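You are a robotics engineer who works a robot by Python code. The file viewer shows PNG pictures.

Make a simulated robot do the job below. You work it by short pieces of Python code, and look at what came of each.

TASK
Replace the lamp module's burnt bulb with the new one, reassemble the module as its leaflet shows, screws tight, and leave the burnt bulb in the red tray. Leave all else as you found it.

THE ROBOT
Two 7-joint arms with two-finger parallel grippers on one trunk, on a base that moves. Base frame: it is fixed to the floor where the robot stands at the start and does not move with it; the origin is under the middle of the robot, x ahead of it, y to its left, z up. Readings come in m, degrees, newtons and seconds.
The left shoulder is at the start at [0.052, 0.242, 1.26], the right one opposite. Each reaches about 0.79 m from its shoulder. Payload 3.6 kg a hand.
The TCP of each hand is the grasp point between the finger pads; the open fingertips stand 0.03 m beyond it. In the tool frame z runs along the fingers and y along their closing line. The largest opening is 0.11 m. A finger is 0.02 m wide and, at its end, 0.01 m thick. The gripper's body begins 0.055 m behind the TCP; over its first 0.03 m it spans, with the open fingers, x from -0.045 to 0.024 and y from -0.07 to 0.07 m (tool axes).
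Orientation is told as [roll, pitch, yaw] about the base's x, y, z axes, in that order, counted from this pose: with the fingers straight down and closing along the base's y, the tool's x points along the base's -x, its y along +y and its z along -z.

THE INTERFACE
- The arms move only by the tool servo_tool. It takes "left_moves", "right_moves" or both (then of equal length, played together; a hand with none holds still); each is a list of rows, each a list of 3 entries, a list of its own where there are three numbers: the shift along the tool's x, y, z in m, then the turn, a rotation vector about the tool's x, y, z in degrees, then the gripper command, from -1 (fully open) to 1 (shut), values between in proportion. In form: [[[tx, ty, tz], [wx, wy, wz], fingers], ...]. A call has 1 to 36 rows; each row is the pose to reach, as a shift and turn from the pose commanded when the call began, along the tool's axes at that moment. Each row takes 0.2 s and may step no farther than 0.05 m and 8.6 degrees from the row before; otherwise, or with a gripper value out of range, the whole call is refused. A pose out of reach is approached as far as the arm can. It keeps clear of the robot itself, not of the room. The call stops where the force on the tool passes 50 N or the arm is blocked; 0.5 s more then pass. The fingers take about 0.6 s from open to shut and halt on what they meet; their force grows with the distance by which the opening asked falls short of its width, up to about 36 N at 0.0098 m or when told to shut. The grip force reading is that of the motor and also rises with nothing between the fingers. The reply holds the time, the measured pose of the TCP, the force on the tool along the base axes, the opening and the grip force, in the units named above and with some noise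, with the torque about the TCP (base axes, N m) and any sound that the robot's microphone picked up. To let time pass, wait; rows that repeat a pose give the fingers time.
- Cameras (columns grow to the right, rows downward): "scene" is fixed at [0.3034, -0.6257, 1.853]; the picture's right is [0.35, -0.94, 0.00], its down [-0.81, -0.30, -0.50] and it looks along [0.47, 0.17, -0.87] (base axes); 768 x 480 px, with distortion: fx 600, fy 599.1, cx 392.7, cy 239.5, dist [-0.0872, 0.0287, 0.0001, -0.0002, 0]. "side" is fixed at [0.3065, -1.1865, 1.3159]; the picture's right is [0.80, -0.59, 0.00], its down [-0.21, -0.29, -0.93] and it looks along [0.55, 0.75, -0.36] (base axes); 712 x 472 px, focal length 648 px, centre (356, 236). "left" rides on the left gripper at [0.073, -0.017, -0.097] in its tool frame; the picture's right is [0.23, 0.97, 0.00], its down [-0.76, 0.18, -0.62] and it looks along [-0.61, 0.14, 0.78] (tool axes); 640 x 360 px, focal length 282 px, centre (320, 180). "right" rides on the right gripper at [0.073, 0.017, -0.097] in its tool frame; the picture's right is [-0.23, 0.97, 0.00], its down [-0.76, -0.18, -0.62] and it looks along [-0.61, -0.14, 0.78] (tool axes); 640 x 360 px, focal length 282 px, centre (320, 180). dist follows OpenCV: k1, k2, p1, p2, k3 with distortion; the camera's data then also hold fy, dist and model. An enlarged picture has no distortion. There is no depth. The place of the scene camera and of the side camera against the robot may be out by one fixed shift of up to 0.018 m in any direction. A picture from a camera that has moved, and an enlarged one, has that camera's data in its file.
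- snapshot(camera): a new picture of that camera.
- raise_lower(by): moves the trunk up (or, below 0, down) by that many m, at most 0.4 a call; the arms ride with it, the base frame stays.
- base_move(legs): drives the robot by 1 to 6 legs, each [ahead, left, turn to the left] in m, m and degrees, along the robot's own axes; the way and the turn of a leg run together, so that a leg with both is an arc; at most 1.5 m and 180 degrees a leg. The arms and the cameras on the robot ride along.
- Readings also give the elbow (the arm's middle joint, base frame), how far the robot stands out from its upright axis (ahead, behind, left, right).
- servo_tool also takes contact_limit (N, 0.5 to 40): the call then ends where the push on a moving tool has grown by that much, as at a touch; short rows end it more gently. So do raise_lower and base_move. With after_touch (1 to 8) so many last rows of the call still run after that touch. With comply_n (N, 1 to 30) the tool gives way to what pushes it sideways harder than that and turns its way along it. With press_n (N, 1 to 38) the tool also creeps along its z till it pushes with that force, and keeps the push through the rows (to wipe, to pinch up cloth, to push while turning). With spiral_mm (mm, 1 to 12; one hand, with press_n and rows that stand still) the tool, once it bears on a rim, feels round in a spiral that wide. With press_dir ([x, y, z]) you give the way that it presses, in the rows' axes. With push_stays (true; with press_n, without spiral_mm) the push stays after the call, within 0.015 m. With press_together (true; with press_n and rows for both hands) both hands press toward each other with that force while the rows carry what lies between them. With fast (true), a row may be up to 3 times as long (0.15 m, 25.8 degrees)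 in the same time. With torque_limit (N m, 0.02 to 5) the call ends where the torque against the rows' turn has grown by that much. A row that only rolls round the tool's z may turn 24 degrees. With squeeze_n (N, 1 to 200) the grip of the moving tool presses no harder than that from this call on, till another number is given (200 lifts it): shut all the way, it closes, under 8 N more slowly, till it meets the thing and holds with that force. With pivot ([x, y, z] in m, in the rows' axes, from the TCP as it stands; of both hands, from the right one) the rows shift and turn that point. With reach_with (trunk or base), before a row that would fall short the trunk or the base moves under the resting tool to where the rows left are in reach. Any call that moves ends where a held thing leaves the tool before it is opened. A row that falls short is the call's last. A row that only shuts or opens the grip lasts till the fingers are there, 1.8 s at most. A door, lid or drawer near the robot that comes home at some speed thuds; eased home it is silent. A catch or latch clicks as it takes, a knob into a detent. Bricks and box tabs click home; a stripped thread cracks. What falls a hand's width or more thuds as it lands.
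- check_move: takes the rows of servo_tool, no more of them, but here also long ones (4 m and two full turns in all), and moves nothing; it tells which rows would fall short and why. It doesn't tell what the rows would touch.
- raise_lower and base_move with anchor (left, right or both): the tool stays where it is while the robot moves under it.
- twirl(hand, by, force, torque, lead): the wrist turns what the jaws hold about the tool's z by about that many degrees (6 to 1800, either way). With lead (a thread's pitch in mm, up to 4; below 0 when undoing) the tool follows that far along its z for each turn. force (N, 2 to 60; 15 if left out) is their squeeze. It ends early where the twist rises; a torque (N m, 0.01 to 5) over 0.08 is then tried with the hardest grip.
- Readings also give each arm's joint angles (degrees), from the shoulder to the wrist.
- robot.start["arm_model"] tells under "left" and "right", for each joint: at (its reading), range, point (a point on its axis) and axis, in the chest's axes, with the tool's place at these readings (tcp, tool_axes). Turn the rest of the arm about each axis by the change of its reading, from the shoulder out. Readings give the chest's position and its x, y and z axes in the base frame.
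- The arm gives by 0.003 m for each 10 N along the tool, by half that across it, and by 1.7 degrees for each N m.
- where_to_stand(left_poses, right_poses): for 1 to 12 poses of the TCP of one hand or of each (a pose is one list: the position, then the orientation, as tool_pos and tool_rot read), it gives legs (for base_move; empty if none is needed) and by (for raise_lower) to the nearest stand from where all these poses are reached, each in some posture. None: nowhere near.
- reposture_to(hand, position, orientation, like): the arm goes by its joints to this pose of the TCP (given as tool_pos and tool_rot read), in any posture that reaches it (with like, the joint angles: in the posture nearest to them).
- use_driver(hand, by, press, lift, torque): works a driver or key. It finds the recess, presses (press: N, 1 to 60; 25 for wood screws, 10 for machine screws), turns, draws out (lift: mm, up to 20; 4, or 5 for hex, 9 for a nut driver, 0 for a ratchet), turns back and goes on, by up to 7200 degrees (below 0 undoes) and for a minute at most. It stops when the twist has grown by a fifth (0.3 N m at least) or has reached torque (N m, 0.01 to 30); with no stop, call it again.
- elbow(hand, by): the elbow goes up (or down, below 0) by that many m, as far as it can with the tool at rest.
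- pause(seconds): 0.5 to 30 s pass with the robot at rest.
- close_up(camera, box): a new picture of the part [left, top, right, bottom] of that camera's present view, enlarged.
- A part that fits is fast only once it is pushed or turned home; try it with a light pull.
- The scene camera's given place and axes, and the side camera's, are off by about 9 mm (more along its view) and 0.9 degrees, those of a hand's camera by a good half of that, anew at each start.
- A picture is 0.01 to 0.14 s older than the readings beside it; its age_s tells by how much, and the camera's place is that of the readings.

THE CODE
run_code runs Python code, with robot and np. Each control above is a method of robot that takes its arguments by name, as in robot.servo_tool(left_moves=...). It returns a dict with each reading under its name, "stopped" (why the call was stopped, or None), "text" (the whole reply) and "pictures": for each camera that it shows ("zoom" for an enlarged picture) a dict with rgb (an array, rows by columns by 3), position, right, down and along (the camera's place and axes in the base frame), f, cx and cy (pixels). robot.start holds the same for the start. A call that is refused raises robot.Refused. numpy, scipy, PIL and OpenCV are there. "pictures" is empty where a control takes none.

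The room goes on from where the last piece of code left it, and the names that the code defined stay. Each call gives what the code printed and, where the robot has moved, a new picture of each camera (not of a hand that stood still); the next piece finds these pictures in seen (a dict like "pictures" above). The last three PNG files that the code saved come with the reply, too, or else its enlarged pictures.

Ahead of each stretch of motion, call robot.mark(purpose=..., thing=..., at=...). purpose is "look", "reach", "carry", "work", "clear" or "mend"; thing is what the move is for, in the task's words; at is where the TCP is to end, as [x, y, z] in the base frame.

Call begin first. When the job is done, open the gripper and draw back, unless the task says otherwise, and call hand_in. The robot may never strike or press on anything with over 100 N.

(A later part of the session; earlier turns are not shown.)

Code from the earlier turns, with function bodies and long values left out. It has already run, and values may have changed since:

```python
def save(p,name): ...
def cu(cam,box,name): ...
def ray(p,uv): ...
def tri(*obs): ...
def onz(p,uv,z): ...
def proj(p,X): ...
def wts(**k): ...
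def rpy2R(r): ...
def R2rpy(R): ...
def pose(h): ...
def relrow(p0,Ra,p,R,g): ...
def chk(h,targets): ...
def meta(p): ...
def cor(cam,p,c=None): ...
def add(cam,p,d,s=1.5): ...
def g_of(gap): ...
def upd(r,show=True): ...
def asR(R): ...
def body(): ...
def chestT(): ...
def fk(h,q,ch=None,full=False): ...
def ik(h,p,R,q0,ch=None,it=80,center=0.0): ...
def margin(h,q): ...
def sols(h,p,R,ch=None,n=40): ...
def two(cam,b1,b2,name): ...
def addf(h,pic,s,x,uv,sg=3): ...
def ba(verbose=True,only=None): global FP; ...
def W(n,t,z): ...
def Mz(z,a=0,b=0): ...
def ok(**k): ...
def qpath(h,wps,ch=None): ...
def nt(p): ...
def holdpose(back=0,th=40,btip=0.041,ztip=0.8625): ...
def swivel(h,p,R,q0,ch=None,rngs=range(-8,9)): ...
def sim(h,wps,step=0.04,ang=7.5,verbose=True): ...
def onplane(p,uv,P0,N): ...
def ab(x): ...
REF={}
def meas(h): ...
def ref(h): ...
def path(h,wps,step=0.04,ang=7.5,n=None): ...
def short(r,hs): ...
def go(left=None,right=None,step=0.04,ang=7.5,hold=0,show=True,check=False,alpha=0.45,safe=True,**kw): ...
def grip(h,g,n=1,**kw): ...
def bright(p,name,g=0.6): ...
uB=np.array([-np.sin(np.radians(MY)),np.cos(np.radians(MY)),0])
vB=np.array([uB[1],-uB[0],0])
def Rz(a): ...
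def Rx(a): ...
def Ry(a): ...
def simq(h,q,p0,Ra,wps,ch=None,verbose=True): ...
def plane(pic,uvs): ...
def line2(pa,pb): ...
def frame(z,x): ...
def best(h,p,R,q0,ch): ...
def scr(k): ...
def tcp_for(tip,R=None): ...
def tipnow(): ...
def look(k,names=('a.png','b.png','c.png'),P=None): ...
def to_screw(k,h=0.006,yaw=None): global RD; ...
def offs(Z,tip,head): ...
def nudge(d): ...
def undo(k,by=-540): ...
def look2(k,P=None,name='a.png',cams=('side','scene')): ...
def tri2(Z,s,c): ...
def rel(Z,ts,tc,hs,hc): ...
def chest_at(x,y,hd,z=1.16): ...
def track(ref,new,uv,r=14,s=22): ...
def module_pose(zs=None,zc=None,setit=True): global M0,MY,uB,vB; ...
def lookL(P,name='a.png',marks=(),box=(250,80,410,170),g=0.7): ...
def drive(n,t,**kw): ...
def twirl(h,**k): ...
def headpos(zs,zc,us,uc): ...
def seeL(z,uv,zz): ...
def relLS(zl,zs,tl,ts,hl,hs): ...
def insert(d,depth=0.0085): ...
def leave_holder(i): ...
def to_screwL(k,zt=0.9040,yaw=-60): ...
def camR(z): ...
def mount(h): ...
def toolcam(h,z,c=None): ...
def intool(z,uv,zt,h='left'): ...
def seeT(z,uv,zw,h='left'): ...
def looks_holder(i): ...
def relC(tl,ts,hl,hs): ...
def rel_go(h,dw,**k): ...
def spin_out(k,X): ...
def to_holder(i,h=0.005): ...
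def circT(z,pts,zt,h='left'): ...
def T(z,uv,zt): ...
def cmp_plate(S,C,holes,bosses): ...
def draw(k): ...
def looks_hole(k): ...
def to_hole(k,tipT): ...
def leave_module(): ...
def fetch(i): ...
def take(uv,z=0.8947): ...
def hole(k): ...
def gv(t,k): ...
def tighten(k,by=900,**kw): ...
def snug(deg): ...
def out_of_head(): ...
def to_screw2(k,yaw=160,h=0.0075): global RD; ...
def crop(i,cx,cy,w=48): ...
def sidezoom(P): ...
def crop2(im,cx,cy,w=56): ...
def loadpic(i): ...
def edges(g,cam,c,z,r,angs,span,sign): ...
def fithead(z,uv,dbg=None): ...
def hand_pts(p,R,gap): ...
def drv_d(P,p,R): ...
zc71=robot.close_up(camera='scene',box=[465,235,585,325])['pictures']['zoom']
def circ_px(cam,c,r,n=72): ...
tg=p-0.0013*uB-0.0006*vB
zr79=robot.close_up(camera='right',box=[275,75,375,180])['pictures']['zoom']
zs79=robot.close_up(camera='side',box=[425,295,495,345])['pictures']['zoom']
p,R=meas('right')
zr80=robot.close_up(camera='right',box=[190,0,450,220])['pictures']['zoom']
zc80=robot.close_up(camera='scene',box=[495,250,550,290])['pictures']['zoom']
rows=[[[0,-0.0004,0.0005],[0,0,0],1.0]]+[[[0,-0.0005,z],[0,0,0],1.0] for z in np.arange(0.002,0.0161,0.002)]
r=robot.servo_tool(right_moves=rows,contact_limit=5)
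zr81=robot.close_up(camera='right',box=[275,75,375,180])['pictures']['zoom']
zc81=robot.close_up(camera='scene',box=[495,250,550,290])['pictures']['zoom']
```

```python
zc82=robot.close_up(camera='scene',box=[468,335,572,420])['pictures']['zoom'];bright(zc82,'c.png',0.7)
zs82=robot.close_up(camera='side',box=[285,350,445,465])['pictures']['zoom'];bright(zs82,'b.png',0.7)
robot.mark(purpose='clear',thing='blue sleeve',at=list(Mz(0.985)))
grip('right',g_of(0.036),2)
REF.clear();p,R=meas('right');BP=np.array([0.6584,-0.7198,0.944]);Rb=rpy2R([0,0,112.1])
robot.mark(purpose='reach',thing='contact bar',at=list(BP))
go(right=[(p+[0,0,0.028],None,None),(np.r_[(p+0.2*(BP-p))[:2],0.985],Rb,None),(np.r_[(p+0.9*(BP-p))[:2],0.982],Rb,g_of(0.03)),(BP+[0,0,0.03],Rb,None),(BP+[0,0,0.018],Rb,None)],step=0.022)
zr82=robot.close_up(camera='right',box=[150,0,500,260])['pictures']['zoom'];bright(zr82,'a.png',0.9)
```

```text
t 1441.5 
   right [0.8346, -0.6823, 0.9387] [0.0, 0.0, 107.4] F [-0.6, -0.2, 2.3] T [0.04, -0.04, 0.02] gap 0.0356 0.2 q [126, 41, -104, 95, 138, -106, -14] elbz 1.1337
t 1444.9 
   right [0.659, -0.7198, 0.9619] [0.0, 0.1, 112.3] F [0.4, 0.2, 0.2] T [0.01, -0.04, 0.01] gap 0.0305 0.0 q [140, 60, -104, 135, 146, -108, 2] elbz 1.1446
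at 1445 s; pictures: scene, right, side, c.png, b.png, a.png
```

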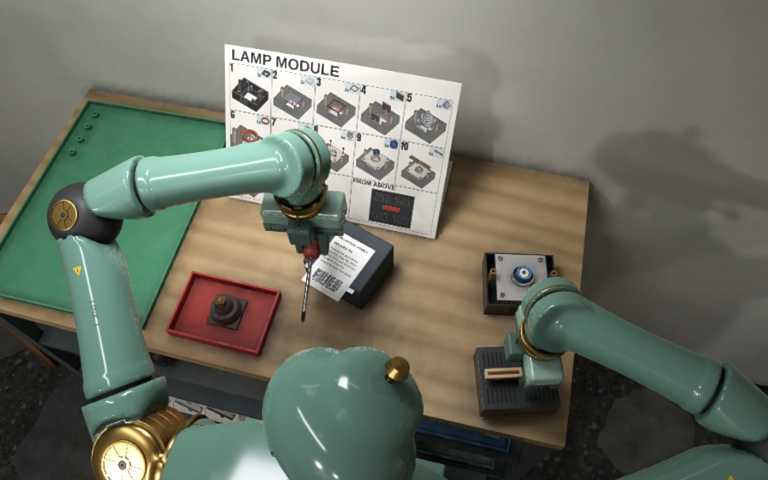

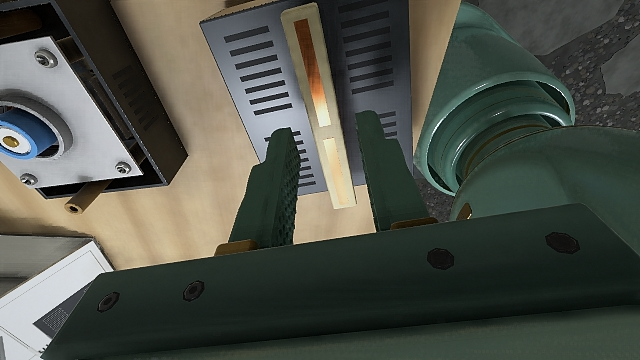

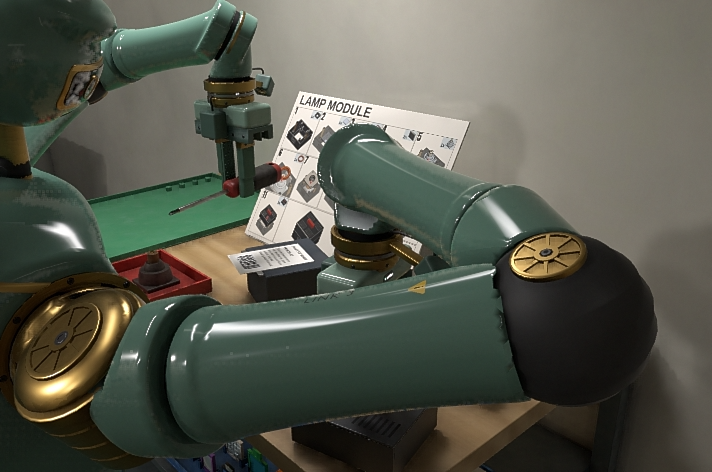

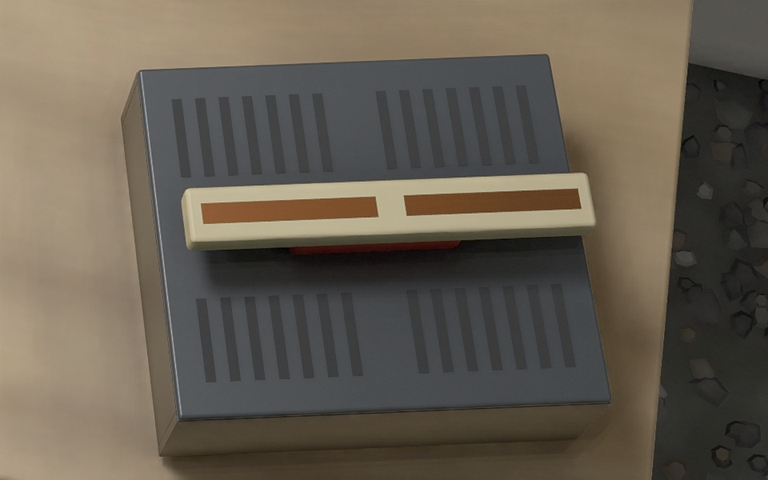

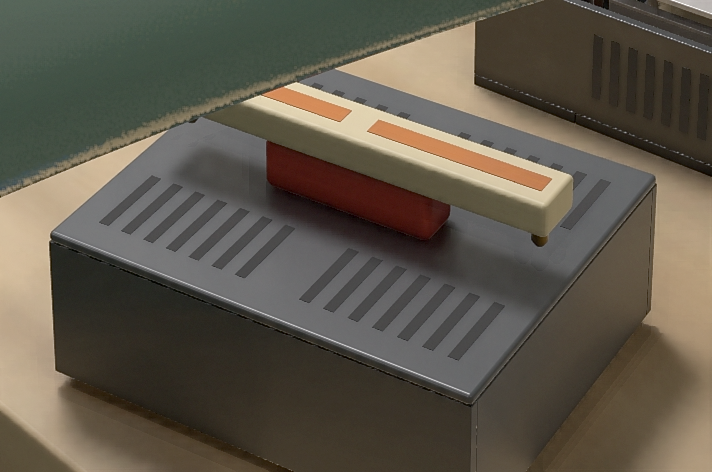

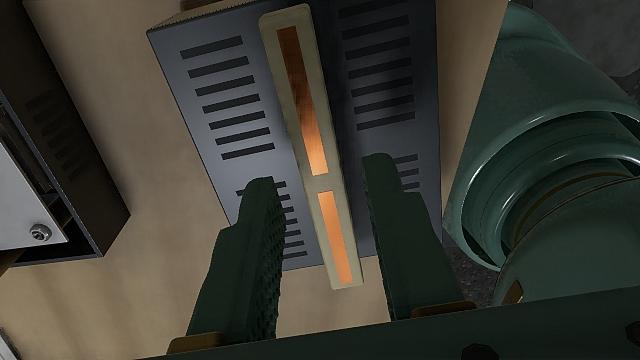

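```python
p,R=meas('right');zt=p[2]-0.923
Q=[intool(zr82,uv,zt,'right') for uv in[(286,27),(319,174.5),(325,192),(346,283)]];print(np.round(Q,4))
c=(Q[0]+Q[3]+Q[1]+Q[2])/4;ang=np.degrees(np.arctan2((Q[0]-Q[3])[1],(Q[0]-Q[3])[0]));print(c,ang,np.linalg.norm(Q[0]-Q[3]))
C=cor('scene',zc82);S=cor('side',zs82)
e1,_=tri((C,(580,198.5)),(S,(547,184)));e2,_=tri((C,(404.5,205)),(S,(373,126)));print(e1,e2,np.degrees(np.arctan2(*(e2-e1)[1::-1])))
X=p+R@c;print(X)
Rb=R@Rz(ang);Rb=rpy2R([0,0,R2rpy(Rb)[2]]);print(R2rpy(Rb))
go(right=[([X[0],X[1],0.955],Rb,g_of(0.027)),([X[0],X[1],0.9445],Rb,g_of(0.026))],step=0.005,contact_limit=3)
grip('right',1.0,2)
zr83=robot.close_up(camera='right',box=[150,0,500,260])['pictures']['zoom'];bright(zr83,'a.png',0.9)
zc83=robot.close_up(camera='scene',box=[465,235,585,325])['pictures']['zoom'];bright(zc83,'c.png',0.6)
```

```text
[[ 0.0527  0.0004  0.0389]
 [ 0.0019 -0.0006  0.0389]
 [-0.0062  0.0001  0.0389]
 [-0.0567 -0.0005  0.0389]]
[-0.0021 -0.0001  0.0389] 0.47231776125540775 0.1094055876130238
[ 0.6771 -0.7693  0.9244] [ 0.6585 -0.7225  0.9238] 111.65594143006878
[ 0.6584 -0.7179  0.923 ]
[  0.       0.     111.8277]
t 1446.5 
   right [0.658, -0.717, 0.9434] [-0.3, 0.1, 111.8] F [0.4, 0.0, -0.2] T [0.01, 0.02, -0.02] gap 0.0262 0.1 q [137, 60, -104, 137, 142, -106, 3] elbz 1.1364
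t 1447.3 
   right [0.6578, -0.7174, 0.9438] [-0.3, 0.1, 111.8] F [-0.5, 0.8, 0.4] T [0.04, -0.01, -0.01] gap 0.0149 36.1 q [137, 60, -104, 137, 142, -106, 3] elbz 1.1351
at 1447 s; pictures: scene, right, side, a.png, c.png
```

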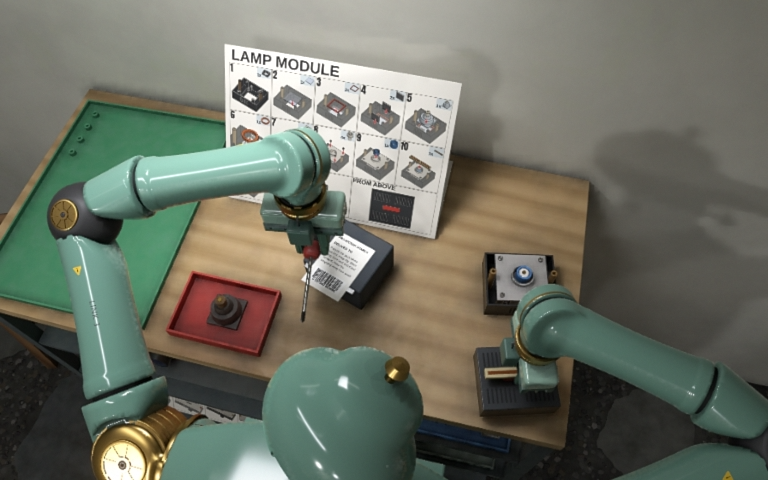

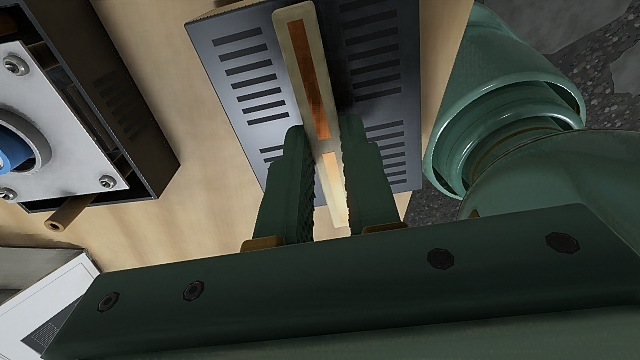

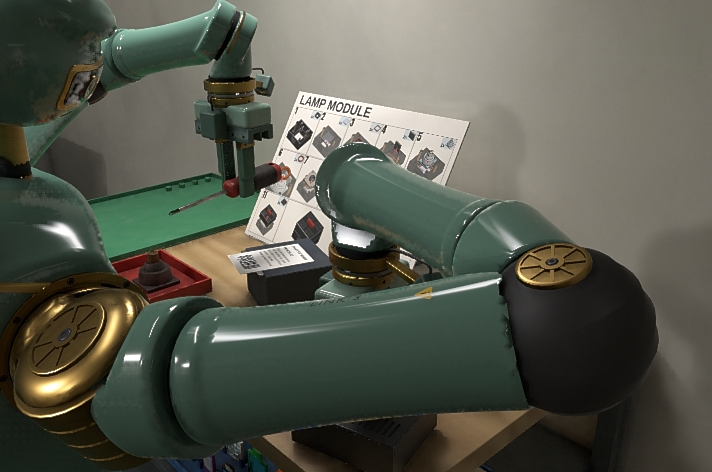

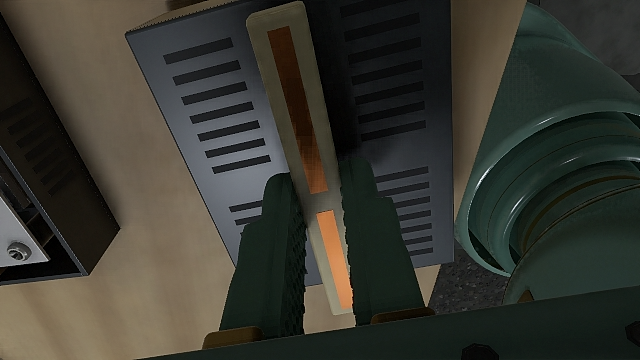

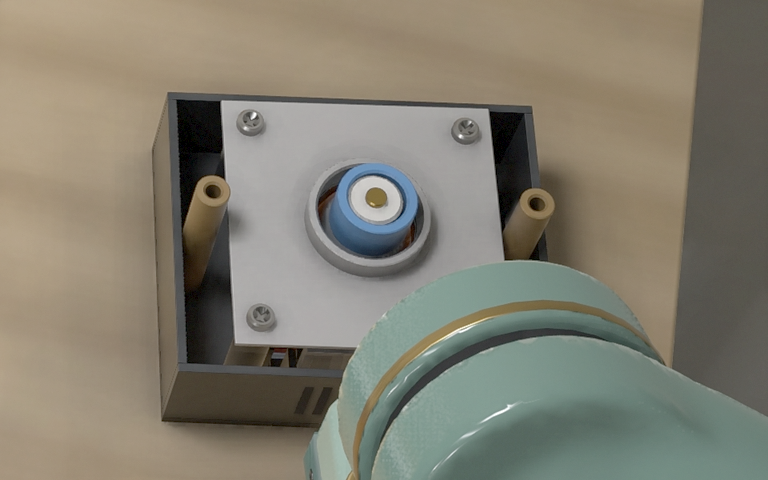

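```python
p,R=meas('right');zt=p[2]-0.9236
Q=[intool(zr83,uv,zt,'right') for uv in[(278,29),(318,193),(325,211),(348,309)]];print(np.round(Q,4))
cB=np.mean(Q,0);angB=np.degrees(np.arctan2((Q[0]-Q[3])[1],(Q[0]-Q[3])[0]));print(cB,angB,np.linalg.norm(Q[0]-Q[3]))
C=cor('scene',zc83);PLp=onz(C,(212.5,190),0.919);PRp=onz(C,(537,203.5),0.919);mid=(PLp+PRp)/2;yw=np.degrees(np.arctan2(*(PLp-PRp)[1::-1]));print(PLp,PRp,mid,yw,ab(mid))
REF['right']=(p,R);Rb=rpy2R([0,0,yw+angB]);tg=mid-Rb@np.r_[cB[:2],0]
robot.mark(purpose='carry',thing='contact bar',at=[float(tg[0]),float(tg[1]),0.9515])
go(right=[(p+[0,0,0.025],None,None),(np.r_[(p+0.2*(tg-p))[:2],0.985],Rb,None),(np.r_[(p+0.9*(tg-p))[:2],0.985],Rb,None),(np.r_[tg[:2],0.978],Rb,None),(np.r_[tg[:2],0.965],Rb,None)],step=0.018)
zr84=robot.close_up(camera='right',box=[150,0,500,260])['pictures']['zoom'];bright(zr84,'a.png',0.9)
zc84=robot.close_up(camera='scene',box=[465,235,585,325])['pictures']['zoom'];bright(zc84,'c.png',0.6)
zs84=robot.close_up(camera='side',box=[395,280,525,370])['pictures']['zoom'];bright(zs84,'b.png',0.6)
```

```text
[[ 0.0553  0.      0.0202]
 [ 0.0047 -0.0005  0.0202]
 [-0.003   0.0003  0.0202]
 [-0.0544 -0.0004  0.0202]]
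[ 0.0006 -0.0001  0.0202] 0.23908730660789504 0.10972097675074736
[ 0.8179 -0.63    0.919 ] [ 0.8489 -0.731   0.919 ] [ 0.8334 -0.6805  0.919 ] 107.0380720337085 [ 0.0002 -0.      0.919 ]
t 1450.6 
   right [0.8361, -0.6803, 0.963] [0.4, 0.0, 107.5] F [0.4, -0.3, -1.0] T [0.03, -0.01, 0.03] gap 0.0149 36.0 q [127, 40, -102, 93, 142, -110, -13] elbz 1.1413
at 1451 s; pictures: scene, right, side, a.png, c.png, b.png
```

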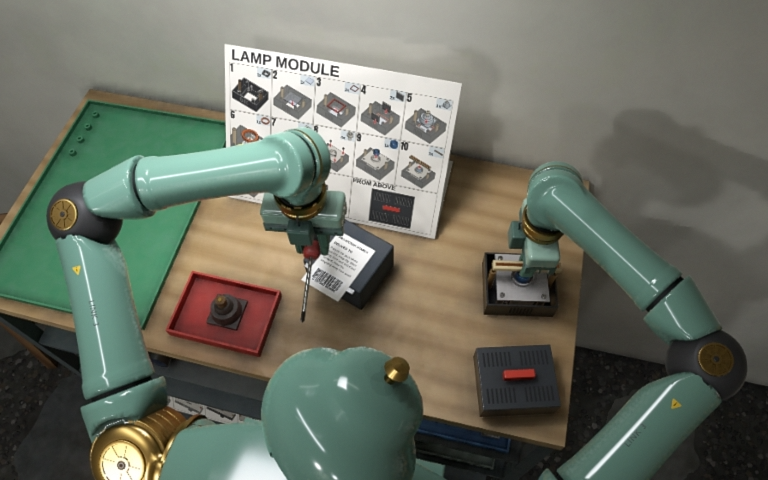

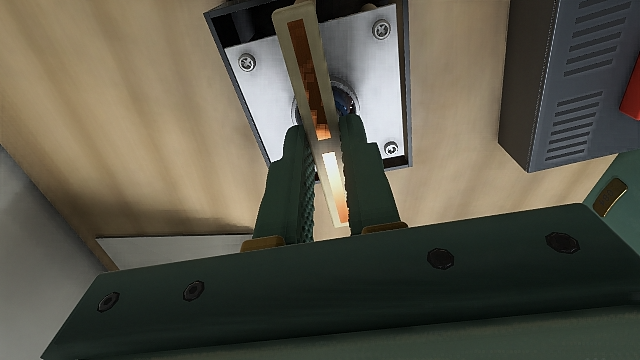

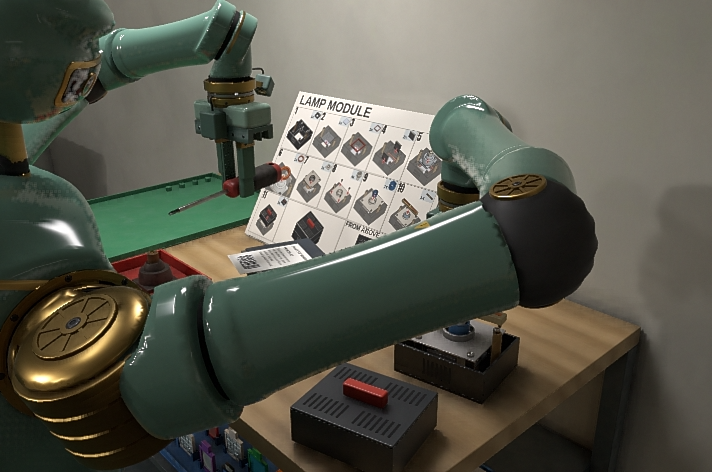

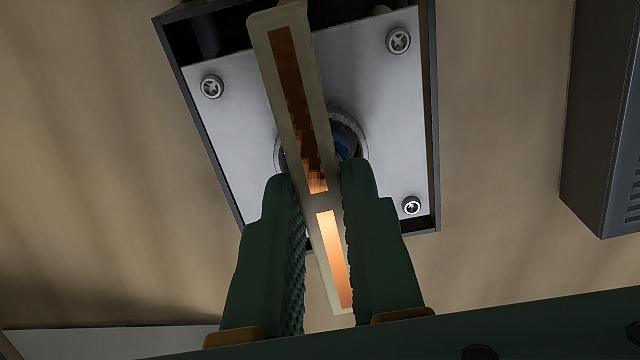

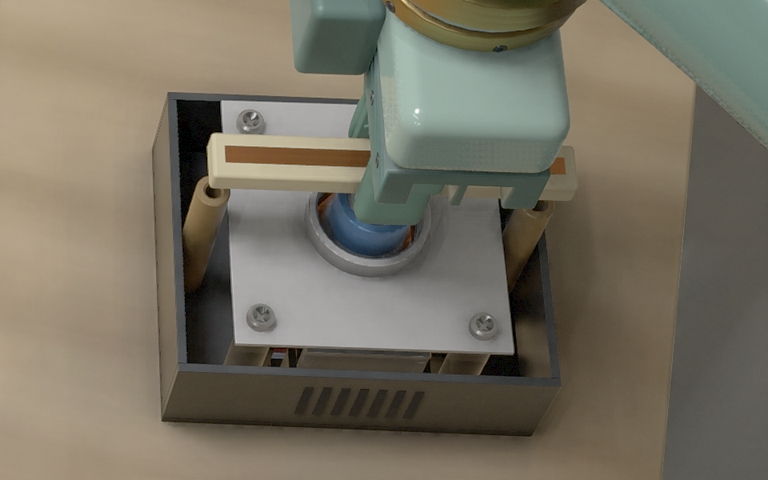

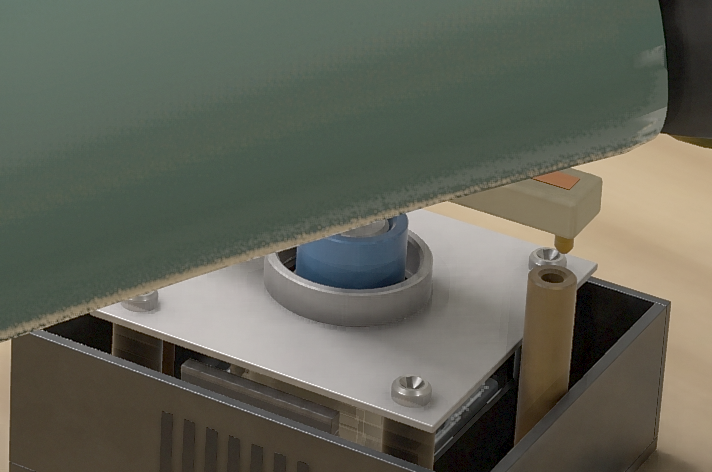

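```python
def barcheck(zr,scr_uv,zc,strip_uv,post_uv,zs,pin_uv,hole_uv):
    p,R=meas('right')
    A=np.array([[0.0365,-0.0362],[-0.0359,-0.036],[-0.0357,0.0364]])
    best=None
    for zt in np.arange(0.045,0.066,0.0002):
        B=np.array([intool(zr,uv,zt,'right')[:2] for uv in scr_uv]);A2=np.c_[-A[:,1],-A[:,0]]
        a=A2-A2.mean(0);b=B-B.mean(0);th=np.arctan2((a[:,0]*b[:,1]-a[:,1]*b[:,0]).sum(),(a*b).sum());R2=Rz(np.degrees(th))[:2,:2];t=B.mean(0)-R2@A2.mean(0);e=np.abs(A2@R2.T+t-B).max()
        if best is None or e<best[0]: best=(e,zt,th,R2,t)
    e,zt,th,R2,t=best;pr=R2@np.array([0.0525,-0.0001])+t;pl=R2@np.array([-0.053,-0.0006])+t
    print('hand cam: zt %.4f (reading %.4f) res %.4f'%(zt,p[2]-0.9029,e),'posts in tool R',pr,'L',pl,'mid',(pr+pl)/2,'ang %.2f'%np.degrees(np.arctan2(*(pr-pl)[::-1])),'| bar',cB[:2],'%.2f'%angB)
    C=cor('scene',zc);S=cor('side',zs);top=p[2]-0.0202
    sl,sr=[onz(C,uv,top) for uv in strip_uv];pl,pr=[onz(C,uv,0.919) for uv in post_uv]
    print('scene: bar-posts a,b',((sl+sr-pl-pr)/2)@vB,((sl+sr-pl-pr)/2)@uB,'yaw diff',np.degrees(np.arctan2(*(sl-sr)[1::-1])-np.arctan2(*(pl-pr)[1::-1])))
    Hh=onz(S,hole_uv,0.919);print('side: pin-hole px',np.array(pin_uv)-hole_uv,'px per mm a',proj(S,Hh+0.001*vB)-proj(S,Hh),'b',proj(S,Hh+0.001*uB)-proj(S,Hh),'z',proj(S,Hh+[0,0,0.001])-proj(S,Hh))
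barcheck(zr84,[(211,87),(398,40),(411,205)],zc84,[(226,154),(565,166)],[(212.5,190),(537,203.5)],zs84,(564,251),(552,277))
print('strip end tri',ab(tri((cor('scene',zc84),(565,166)),(cor('side',zs84),(574,185)))[0]))
```

```text
hand cam: zt 0.0626 (reading 0.0601) res 0.0003 posts in tool R [0.0528 0.0006] L [-0.0527  0.0001] mid [0.     0.0003] ang 0.24 | bar [ 0.0006 -0.0001] 0.24
scene: bar-posts a,b 0.0011894010172851758 -0.0021295369786682823 yaw diff 0.38813148695166466
side: pin-hole px [ 12 -26] px per mm a [ 1.8318 -1.7826] b [-4.0069 -1.2628] z [ 0.3145 -3.7815]
strip end tri [ 0.0009 -0.0558  0.9435]
at 1451 s; pictures: none, as the robot has not moved
```

```python
p,R=meas('right');REF['right']=(p,R);tg=p-0.0007*vB+0.0014*uB-[0,0,0.0045]
go(right=[(tg,rpy2R([0.1,0,107.3]),None)],step=0.002,contact_limit=3)
def barlook():
    zr=robot.close_up(camera='right',box=[150,0,500,260])['pictures']['zoom'];bright(zr,'a.png',0.9)
    zc=robot.close_up(camera='scene',box=[465,235,585,325])['pictures']['zoom'];bright(zc,'c.png',0.6)
    zs=robot.close_up(camera='side',box=[470,308,525,345])['pictures']['zoom'];bright(zs,'b.png',0.6);return zr,zc,zs
zr85,zc85,zs85=barlook()
```

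```text
t 1451.7 
   right [0.8335, -0.679, 0.9586] [0.0, 0.0, 107.5] F [-0.5, 0.1, -0.6] T [0.03, -0.03, 0.06] gap 0.0149 36.1 q [127, 40, -102, 94, 141, -109, -13] elbz 1.1402
at 1452 s; pictures: scene, right, side, a.png, c.png, b.png
```

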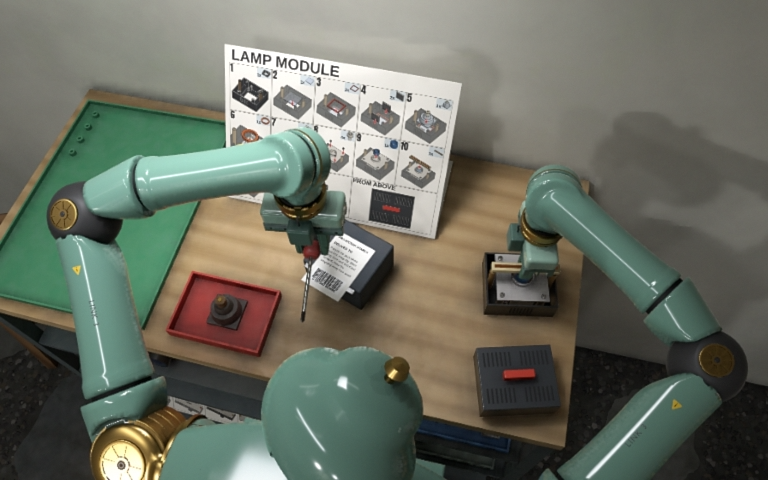

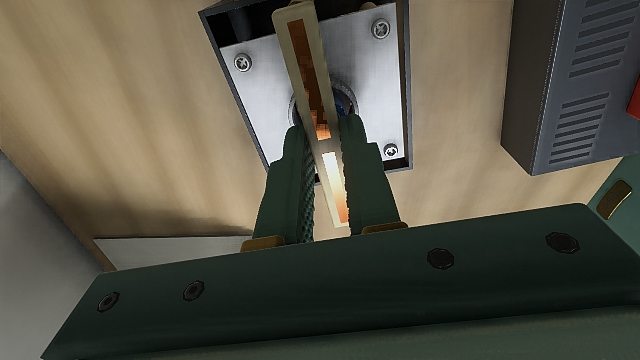

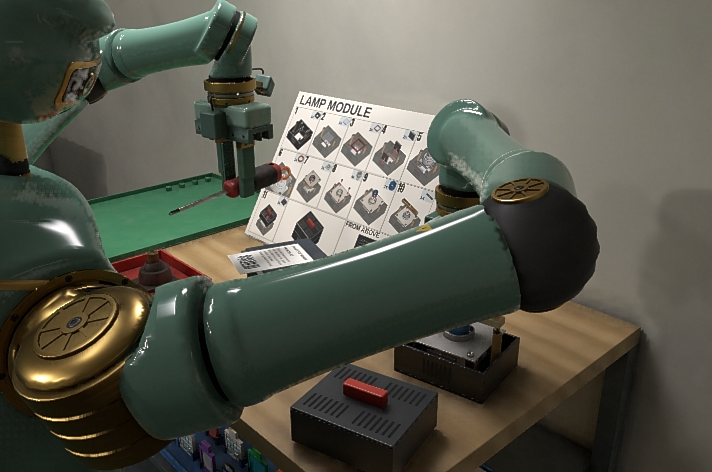

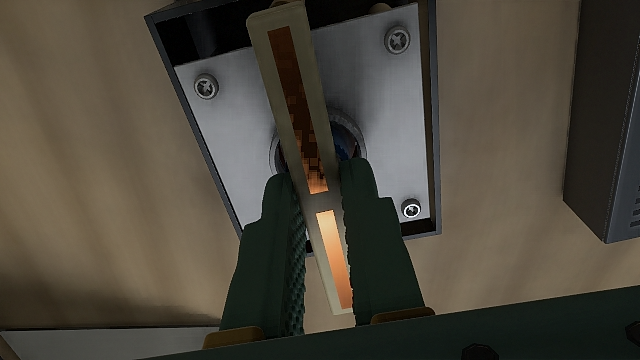

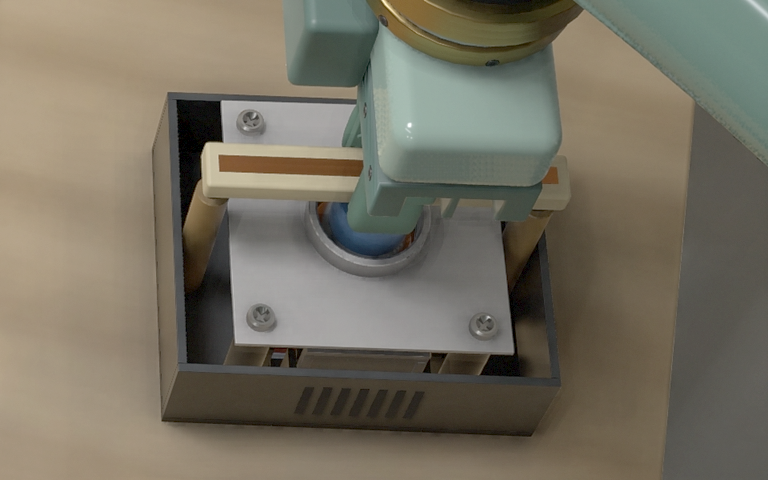

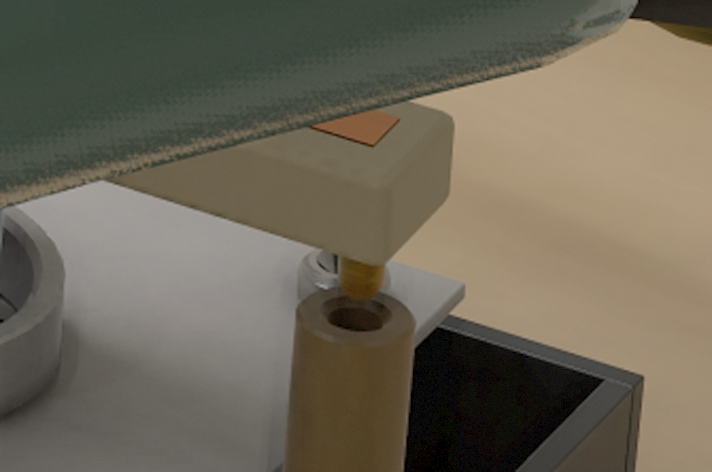

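```python
barcheck(zr85,[(206,86),(397,39),(411,208)],zc85,[(219.5,163.5),(557.5,175.5)],[(212.5,190),(537,203.5)],zs85,(361,295),(356,315))
print('strip end tri',ab(tri((cor('scene',zc85),(557.5,175.5)),(cor('side',zs85),(387,133)))[0]),ab(PRp),ab(PLp))
```

```text
hand cam: zt 0.0588 (reading 0.0557) res 0.0000 posts in tool R [ 0.0541 -0.    ] L [-0.0514 -0.0008] mid [ 0.0013 -0.0004] ang 0.43 | bar [ 0.0006 -0.0001] 0.24
scene: bar-posts a,b -1.3087817751939886e-05 -0.0006720238434468886 yaw diff 0.3846333695042995
side: pin-hole px [  5 -20] px per mm a [ 4.4524 -4.333 ] b [-9.744  -3.0694] z [ 0.7655 -9.1957]
strip end tri [-0.0003 -0.0545  0.9393] [-0.0001 -0.0528  0.919 ] [0.0006 0.0528 0.919 ]
at 1452 s; pictures: none, as the robot has not moved
```

```python
robot.mark(purpose='work',thing='contact bar (press it home)',at=[0.8335,-0.679,0.950])
rows=[[[0,0,z],[0,0,0.2],1.0] for z in np.arange(0.001,0.0171,0.001)]
r=robot.servo_tool(right_moves=rows,contact_limit=14);upd(r,False);REF.clear();short(r,['right']);print([l for l in r['text'].split('\n') if 'heard' in l])
zr86,zc86,zs86=barlook()
```

```text
t 1455.7 STOP: stopped in row 17 (right hand): the force on the tool changed by as much as was asked; the commanded pose now 
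   right [0.8322, -0.6787, 0.948] [0.1, -0.1, 107.0] F [-0.5, -0.2, 1.8] T [-0.07, 0.02, -0.04] gap 0.0148 35.8 q [126, 40, -102, 94, 139, -109, -12] elbz 1.1352
  > heard: snap
['heard: snap']
at 1456 s; pictures: scene, right, side, a.png, c.png, b.png
```

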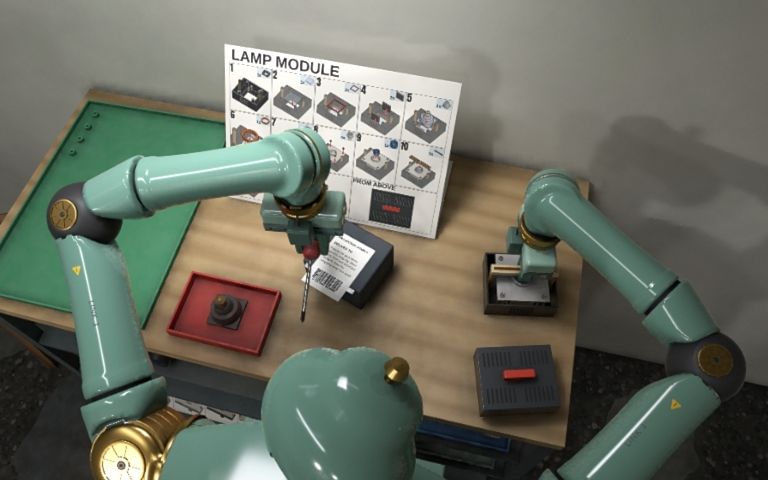

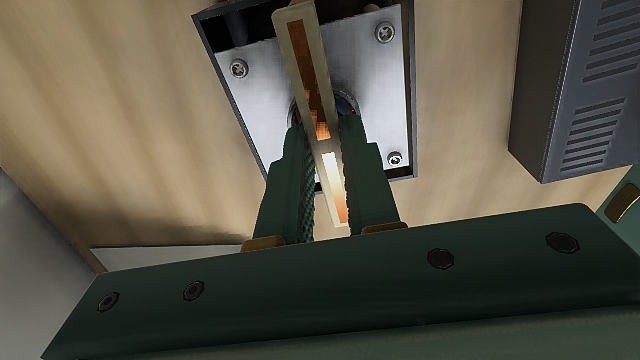

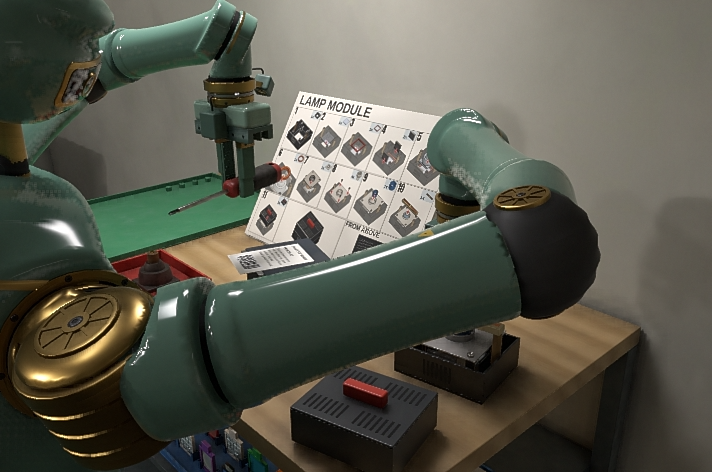

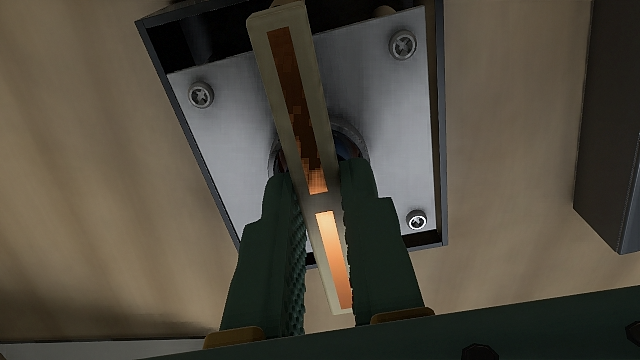

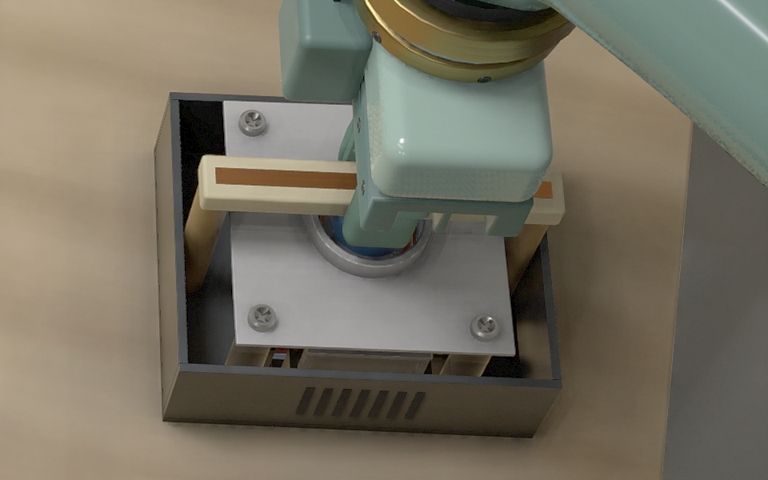

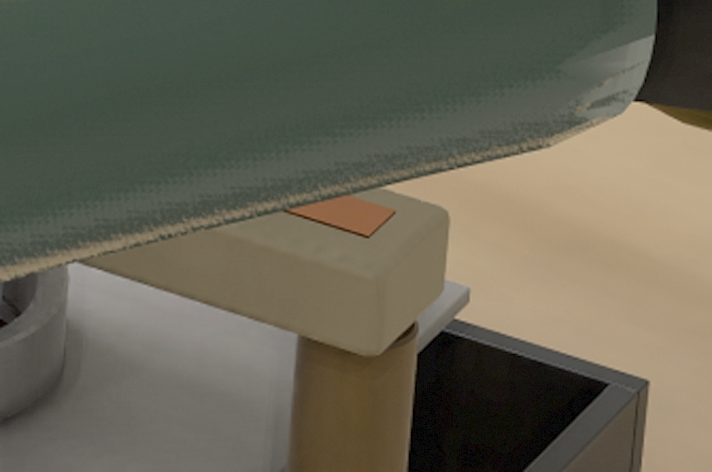

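```python
print('strip end',ab(tri((cor('scene',zc86),(552,189.5)),(cor('side',zs86),(382,225)))[0]))
zc87=robot.close_up(camera='scene',box=[468,335,572,420])['pictures']['zoom'];bright(zc87,'c.png',0.7)
zs87=robot.close_up(camera='side',box=[285,350,445,465])['pictures']['zoom'];bright(zs87,'b.png',0.7)
robot.mark(purpose='clear',thing='contact bar',at=list(Mz(0.985)))
grip('right',g_of(0.030),2)
REF.clear();p,R=meas('right');LP=np.array([0.6597,-0.7185,0.932]);Rl=rpy2R([0,0,112.0])
robot.mark(purpose='reach',thing='lid',at=list(LP))
go(right=[(p+[0,0,0.025],None,None),(np.r_[(p+0.2*(LP-p))[:2],0.985],Rl,None),(np.r_[(p+0.9*(LP-p))[:2],0.975],Rl,g_of(0.03)),(LP+[0,0,0.03],Rl,None),(LP+[0,0,0.018],Rl,None)],step=0.022)
zr87=robot.close_up(camera='right',box=[150,0,500,260])['pictures']['zoom'];bright(zr87,'a.png',0.9)
```

```text
strip end [-0.0005 -0.0549  0.9297]
t 1456.5 
   right [0.8317, -0.6784, 0.9484] [0.1, -0.1, 107.0] F [0.2, 0.3, -0.3] T [0.0, -0.02, 0.04] gap 0.0297 0.0 q [126, 40, -102, 94, 139, -108, -12] elbz 1.1352
t 1459.3 
   right [0.6603, -0.7182, 0.9497] [-0.2, 0.1, 112.1] F [-0.1, 0.0, 1.0] T [0.03, 0.01, 0.02] gap 0.0297 0.1 q [135, 60, -102, 136, 143, -108, 3] elbz 1.1358
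at 1459 s; pictures: scene, right, side, c.png, b.png, a.png
```

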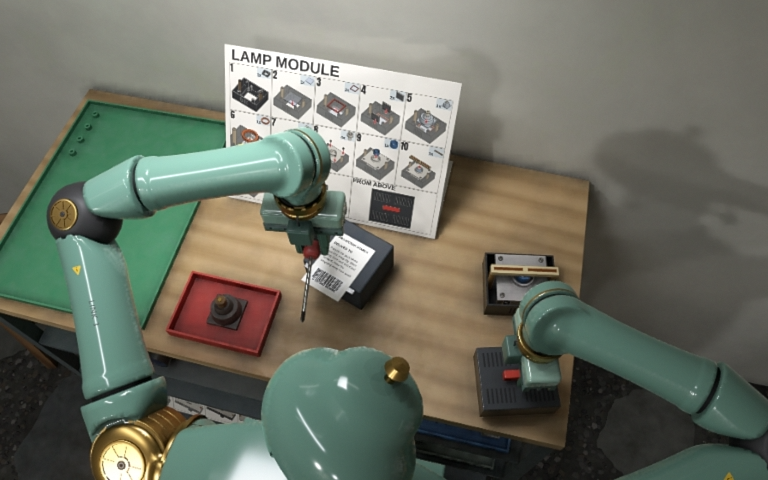

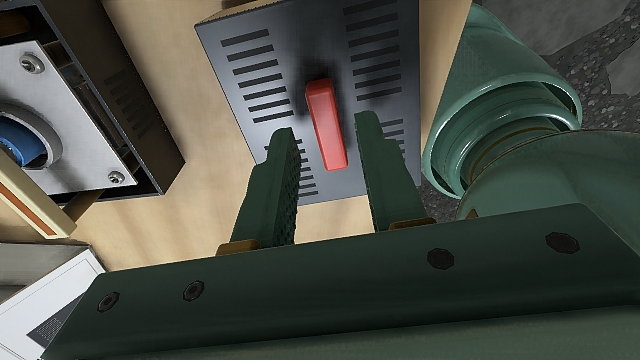

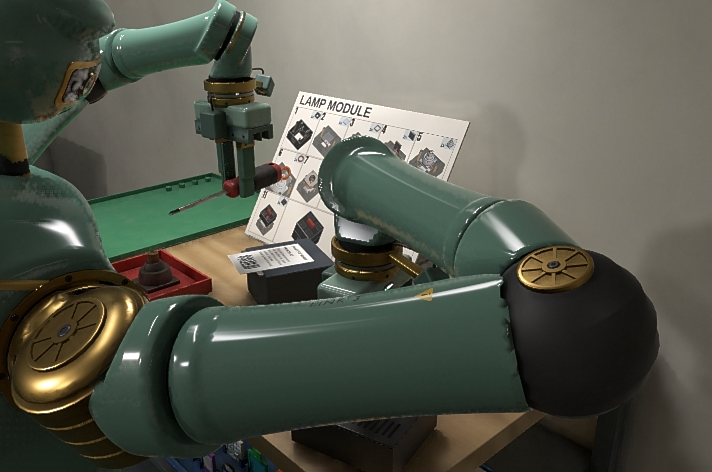

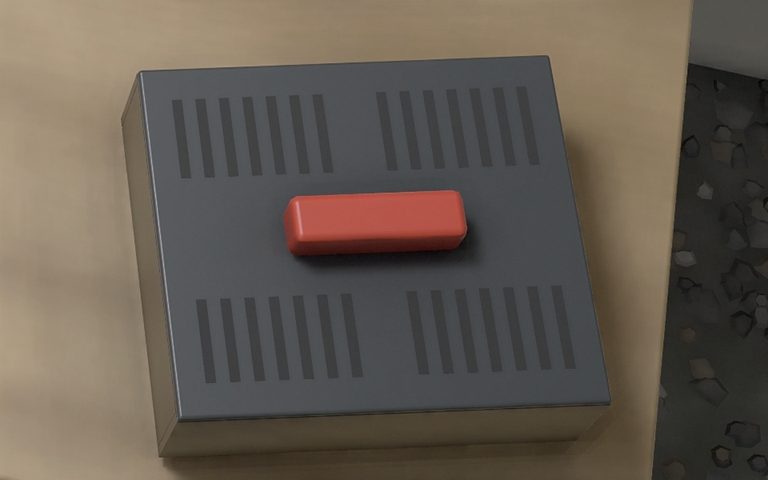

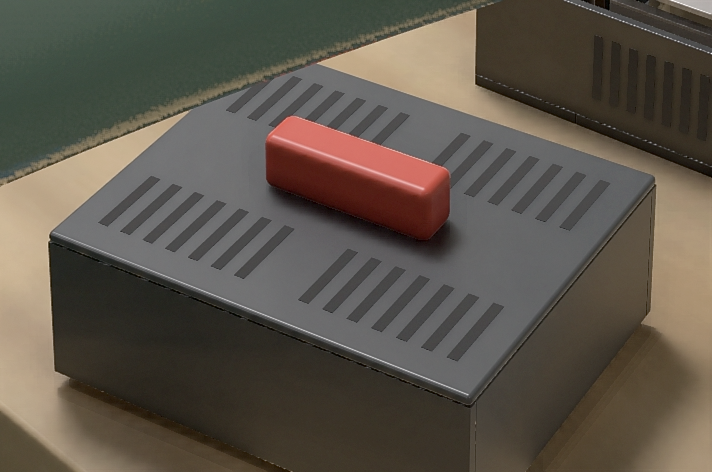

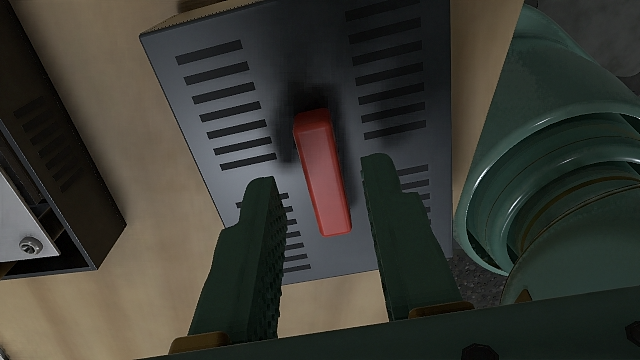

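```python
C=cor('scene',zc87);S=cor('side',zs87)
LFL,e1=tri((C,(179,418)),(S,(50,235)));LFR,e2=tri((C,(610,402)),(S,(472,399)));LBR,e3=tri((C,(549,55)),(S,(656,180)));LBL=onz(C,(139,71),LFL[2])
LC=(LFL+LFR+LBR+LBL)/4;LY=np.degrees(np.arctan2(*((LFL-LFR+LBL-LBR)[1::-1])))
print(LFL,LFR,LBR,LBL,e1,e2,e3,'\ncentre',LC,'yaw',LY,np.linalg.norm(LFL-LFR),np.linalg.norm(LBR-LFR))
p,R=meas('right');print('in tool',R.T@(LC-p))
Q=[intool(zr87,uv,p[2]-LC[2],'right') for uv in[(139,35),(453,257)]];print('hand cam centre',np.mean(Q,0),np.linalg.norm(Q[0]-Q[1]))
for z_ in(0.928,0.9297,0.932): print(z_,ab(onz(cor('scene',zc86),(216,177),z_)))
z=robot.close_up(camera='right',box=[0,150,140,250])['pictures']['zoom'];bright(z,'a.png',0.8)
z=robot.close_up(camera='scene',box=[475,245,535,290])['pictures']['zoom'];bright(z,'b.png',0.7)
```

```text
[ 0.5862 -0.6794  0.8969] [ 0.6324 -0.7942  0.8969] [ 0.7286 -0.7558  0.8961] [ 0.6822 -0.6409  0.8969] [0.0002, 0.0002] [0.0002, 0.0002] [0.0004, 0.0004] 
centre [ 0.6573 -0.7176  0.8967] yaw 111.9611318710792 0.12372273976156516 0.10366280929858632
in tool [-0.0018  0.0027  0.053 ]
hand cam centre [-0.0023  0.0013  0.053 ] 0.1615546758808221
0.928 [0.0007 0.053  0.928 ]
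0.9297 [-0.0002  0.0533  0.9297]
0.932 [-0.0014  0.0537  0.932 ]
at 1459 s; pictures: a.png, b.png
```

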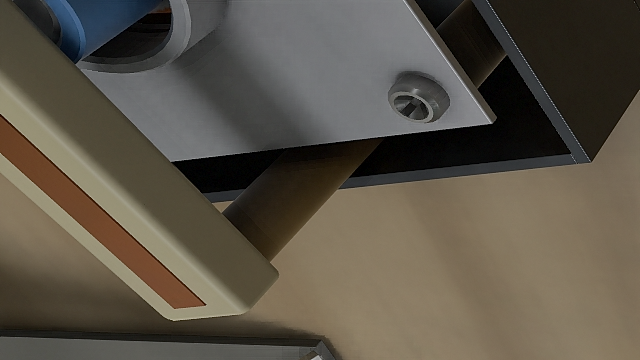

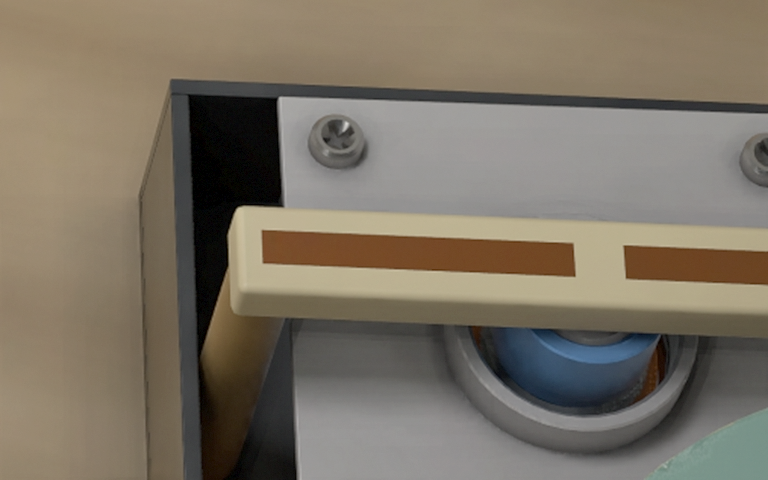

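```python
p,R=meas('right');REF['right']=(p,R);X=p+R@np.array([-0.002,0.0018,0])
go(right=[([X[0],X[1],0.942],Rl,g_of(0.027)),([X[0],X[1],0.9315],Rl,g_of(0.026))],step=0.005,contact_limit=3)
grip('right',1.0,2)
zr88=robot.close_up(camera='right',box=[150,0,500,260])['pictures']['zoom'];bright(zr88,'a.png',0.9)
zc88=robot.close_up(camera='scene',box=[465,235,585,325])['pictures']['zoom'];bright(zc88,'c.png',0.6)
C=cor('scene',zc86);W1=[onz(C,uv,0.891) for uv in[(170,93),(177,371),(561,387)]];print([ab(w) for w in W1])
C=cor('scene',zc71);print([ab(onz(C,uv,0.891)) for uv in[(167,92),(176,371),(559,385)]])
```

```text
t 1460.8 
   right [0.658, -0.7177, 0.9319] [-0.1, 0.0, 112.1] F [0.3, -0.3, -0.4] T [0.0, -0.03, -0.02] gap 0.0267 0.0 q [133, 61, -103, 138, 139, -106, 3] elbz 1.1267
t 1461.6 
   right [0.6578, -0.718, 0.9321] [0.0, 0.0, 112.0] F [0.4, -0.7, 1.2] T [0.01, -0.01, 0.04] gap 0.0133 36.8 q [133, 61, -103, 138, 139, -106, 3] elbz 1.1257
[array([0.0518, 0.0609, 0.891 ]), array([-0.0518,  0.0625,  0.891 ]), array([-0.0524, -0.0622,  0.891 ])]
[array([0.0521, 0.0619, 0.891 ]), array([-0.0518,  0.0629,  0.891 ]), array([-0.0517, -0.0616,  0.891 ])]
at 1462 s; pictures: scene, right, side, a.png, c.png
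```

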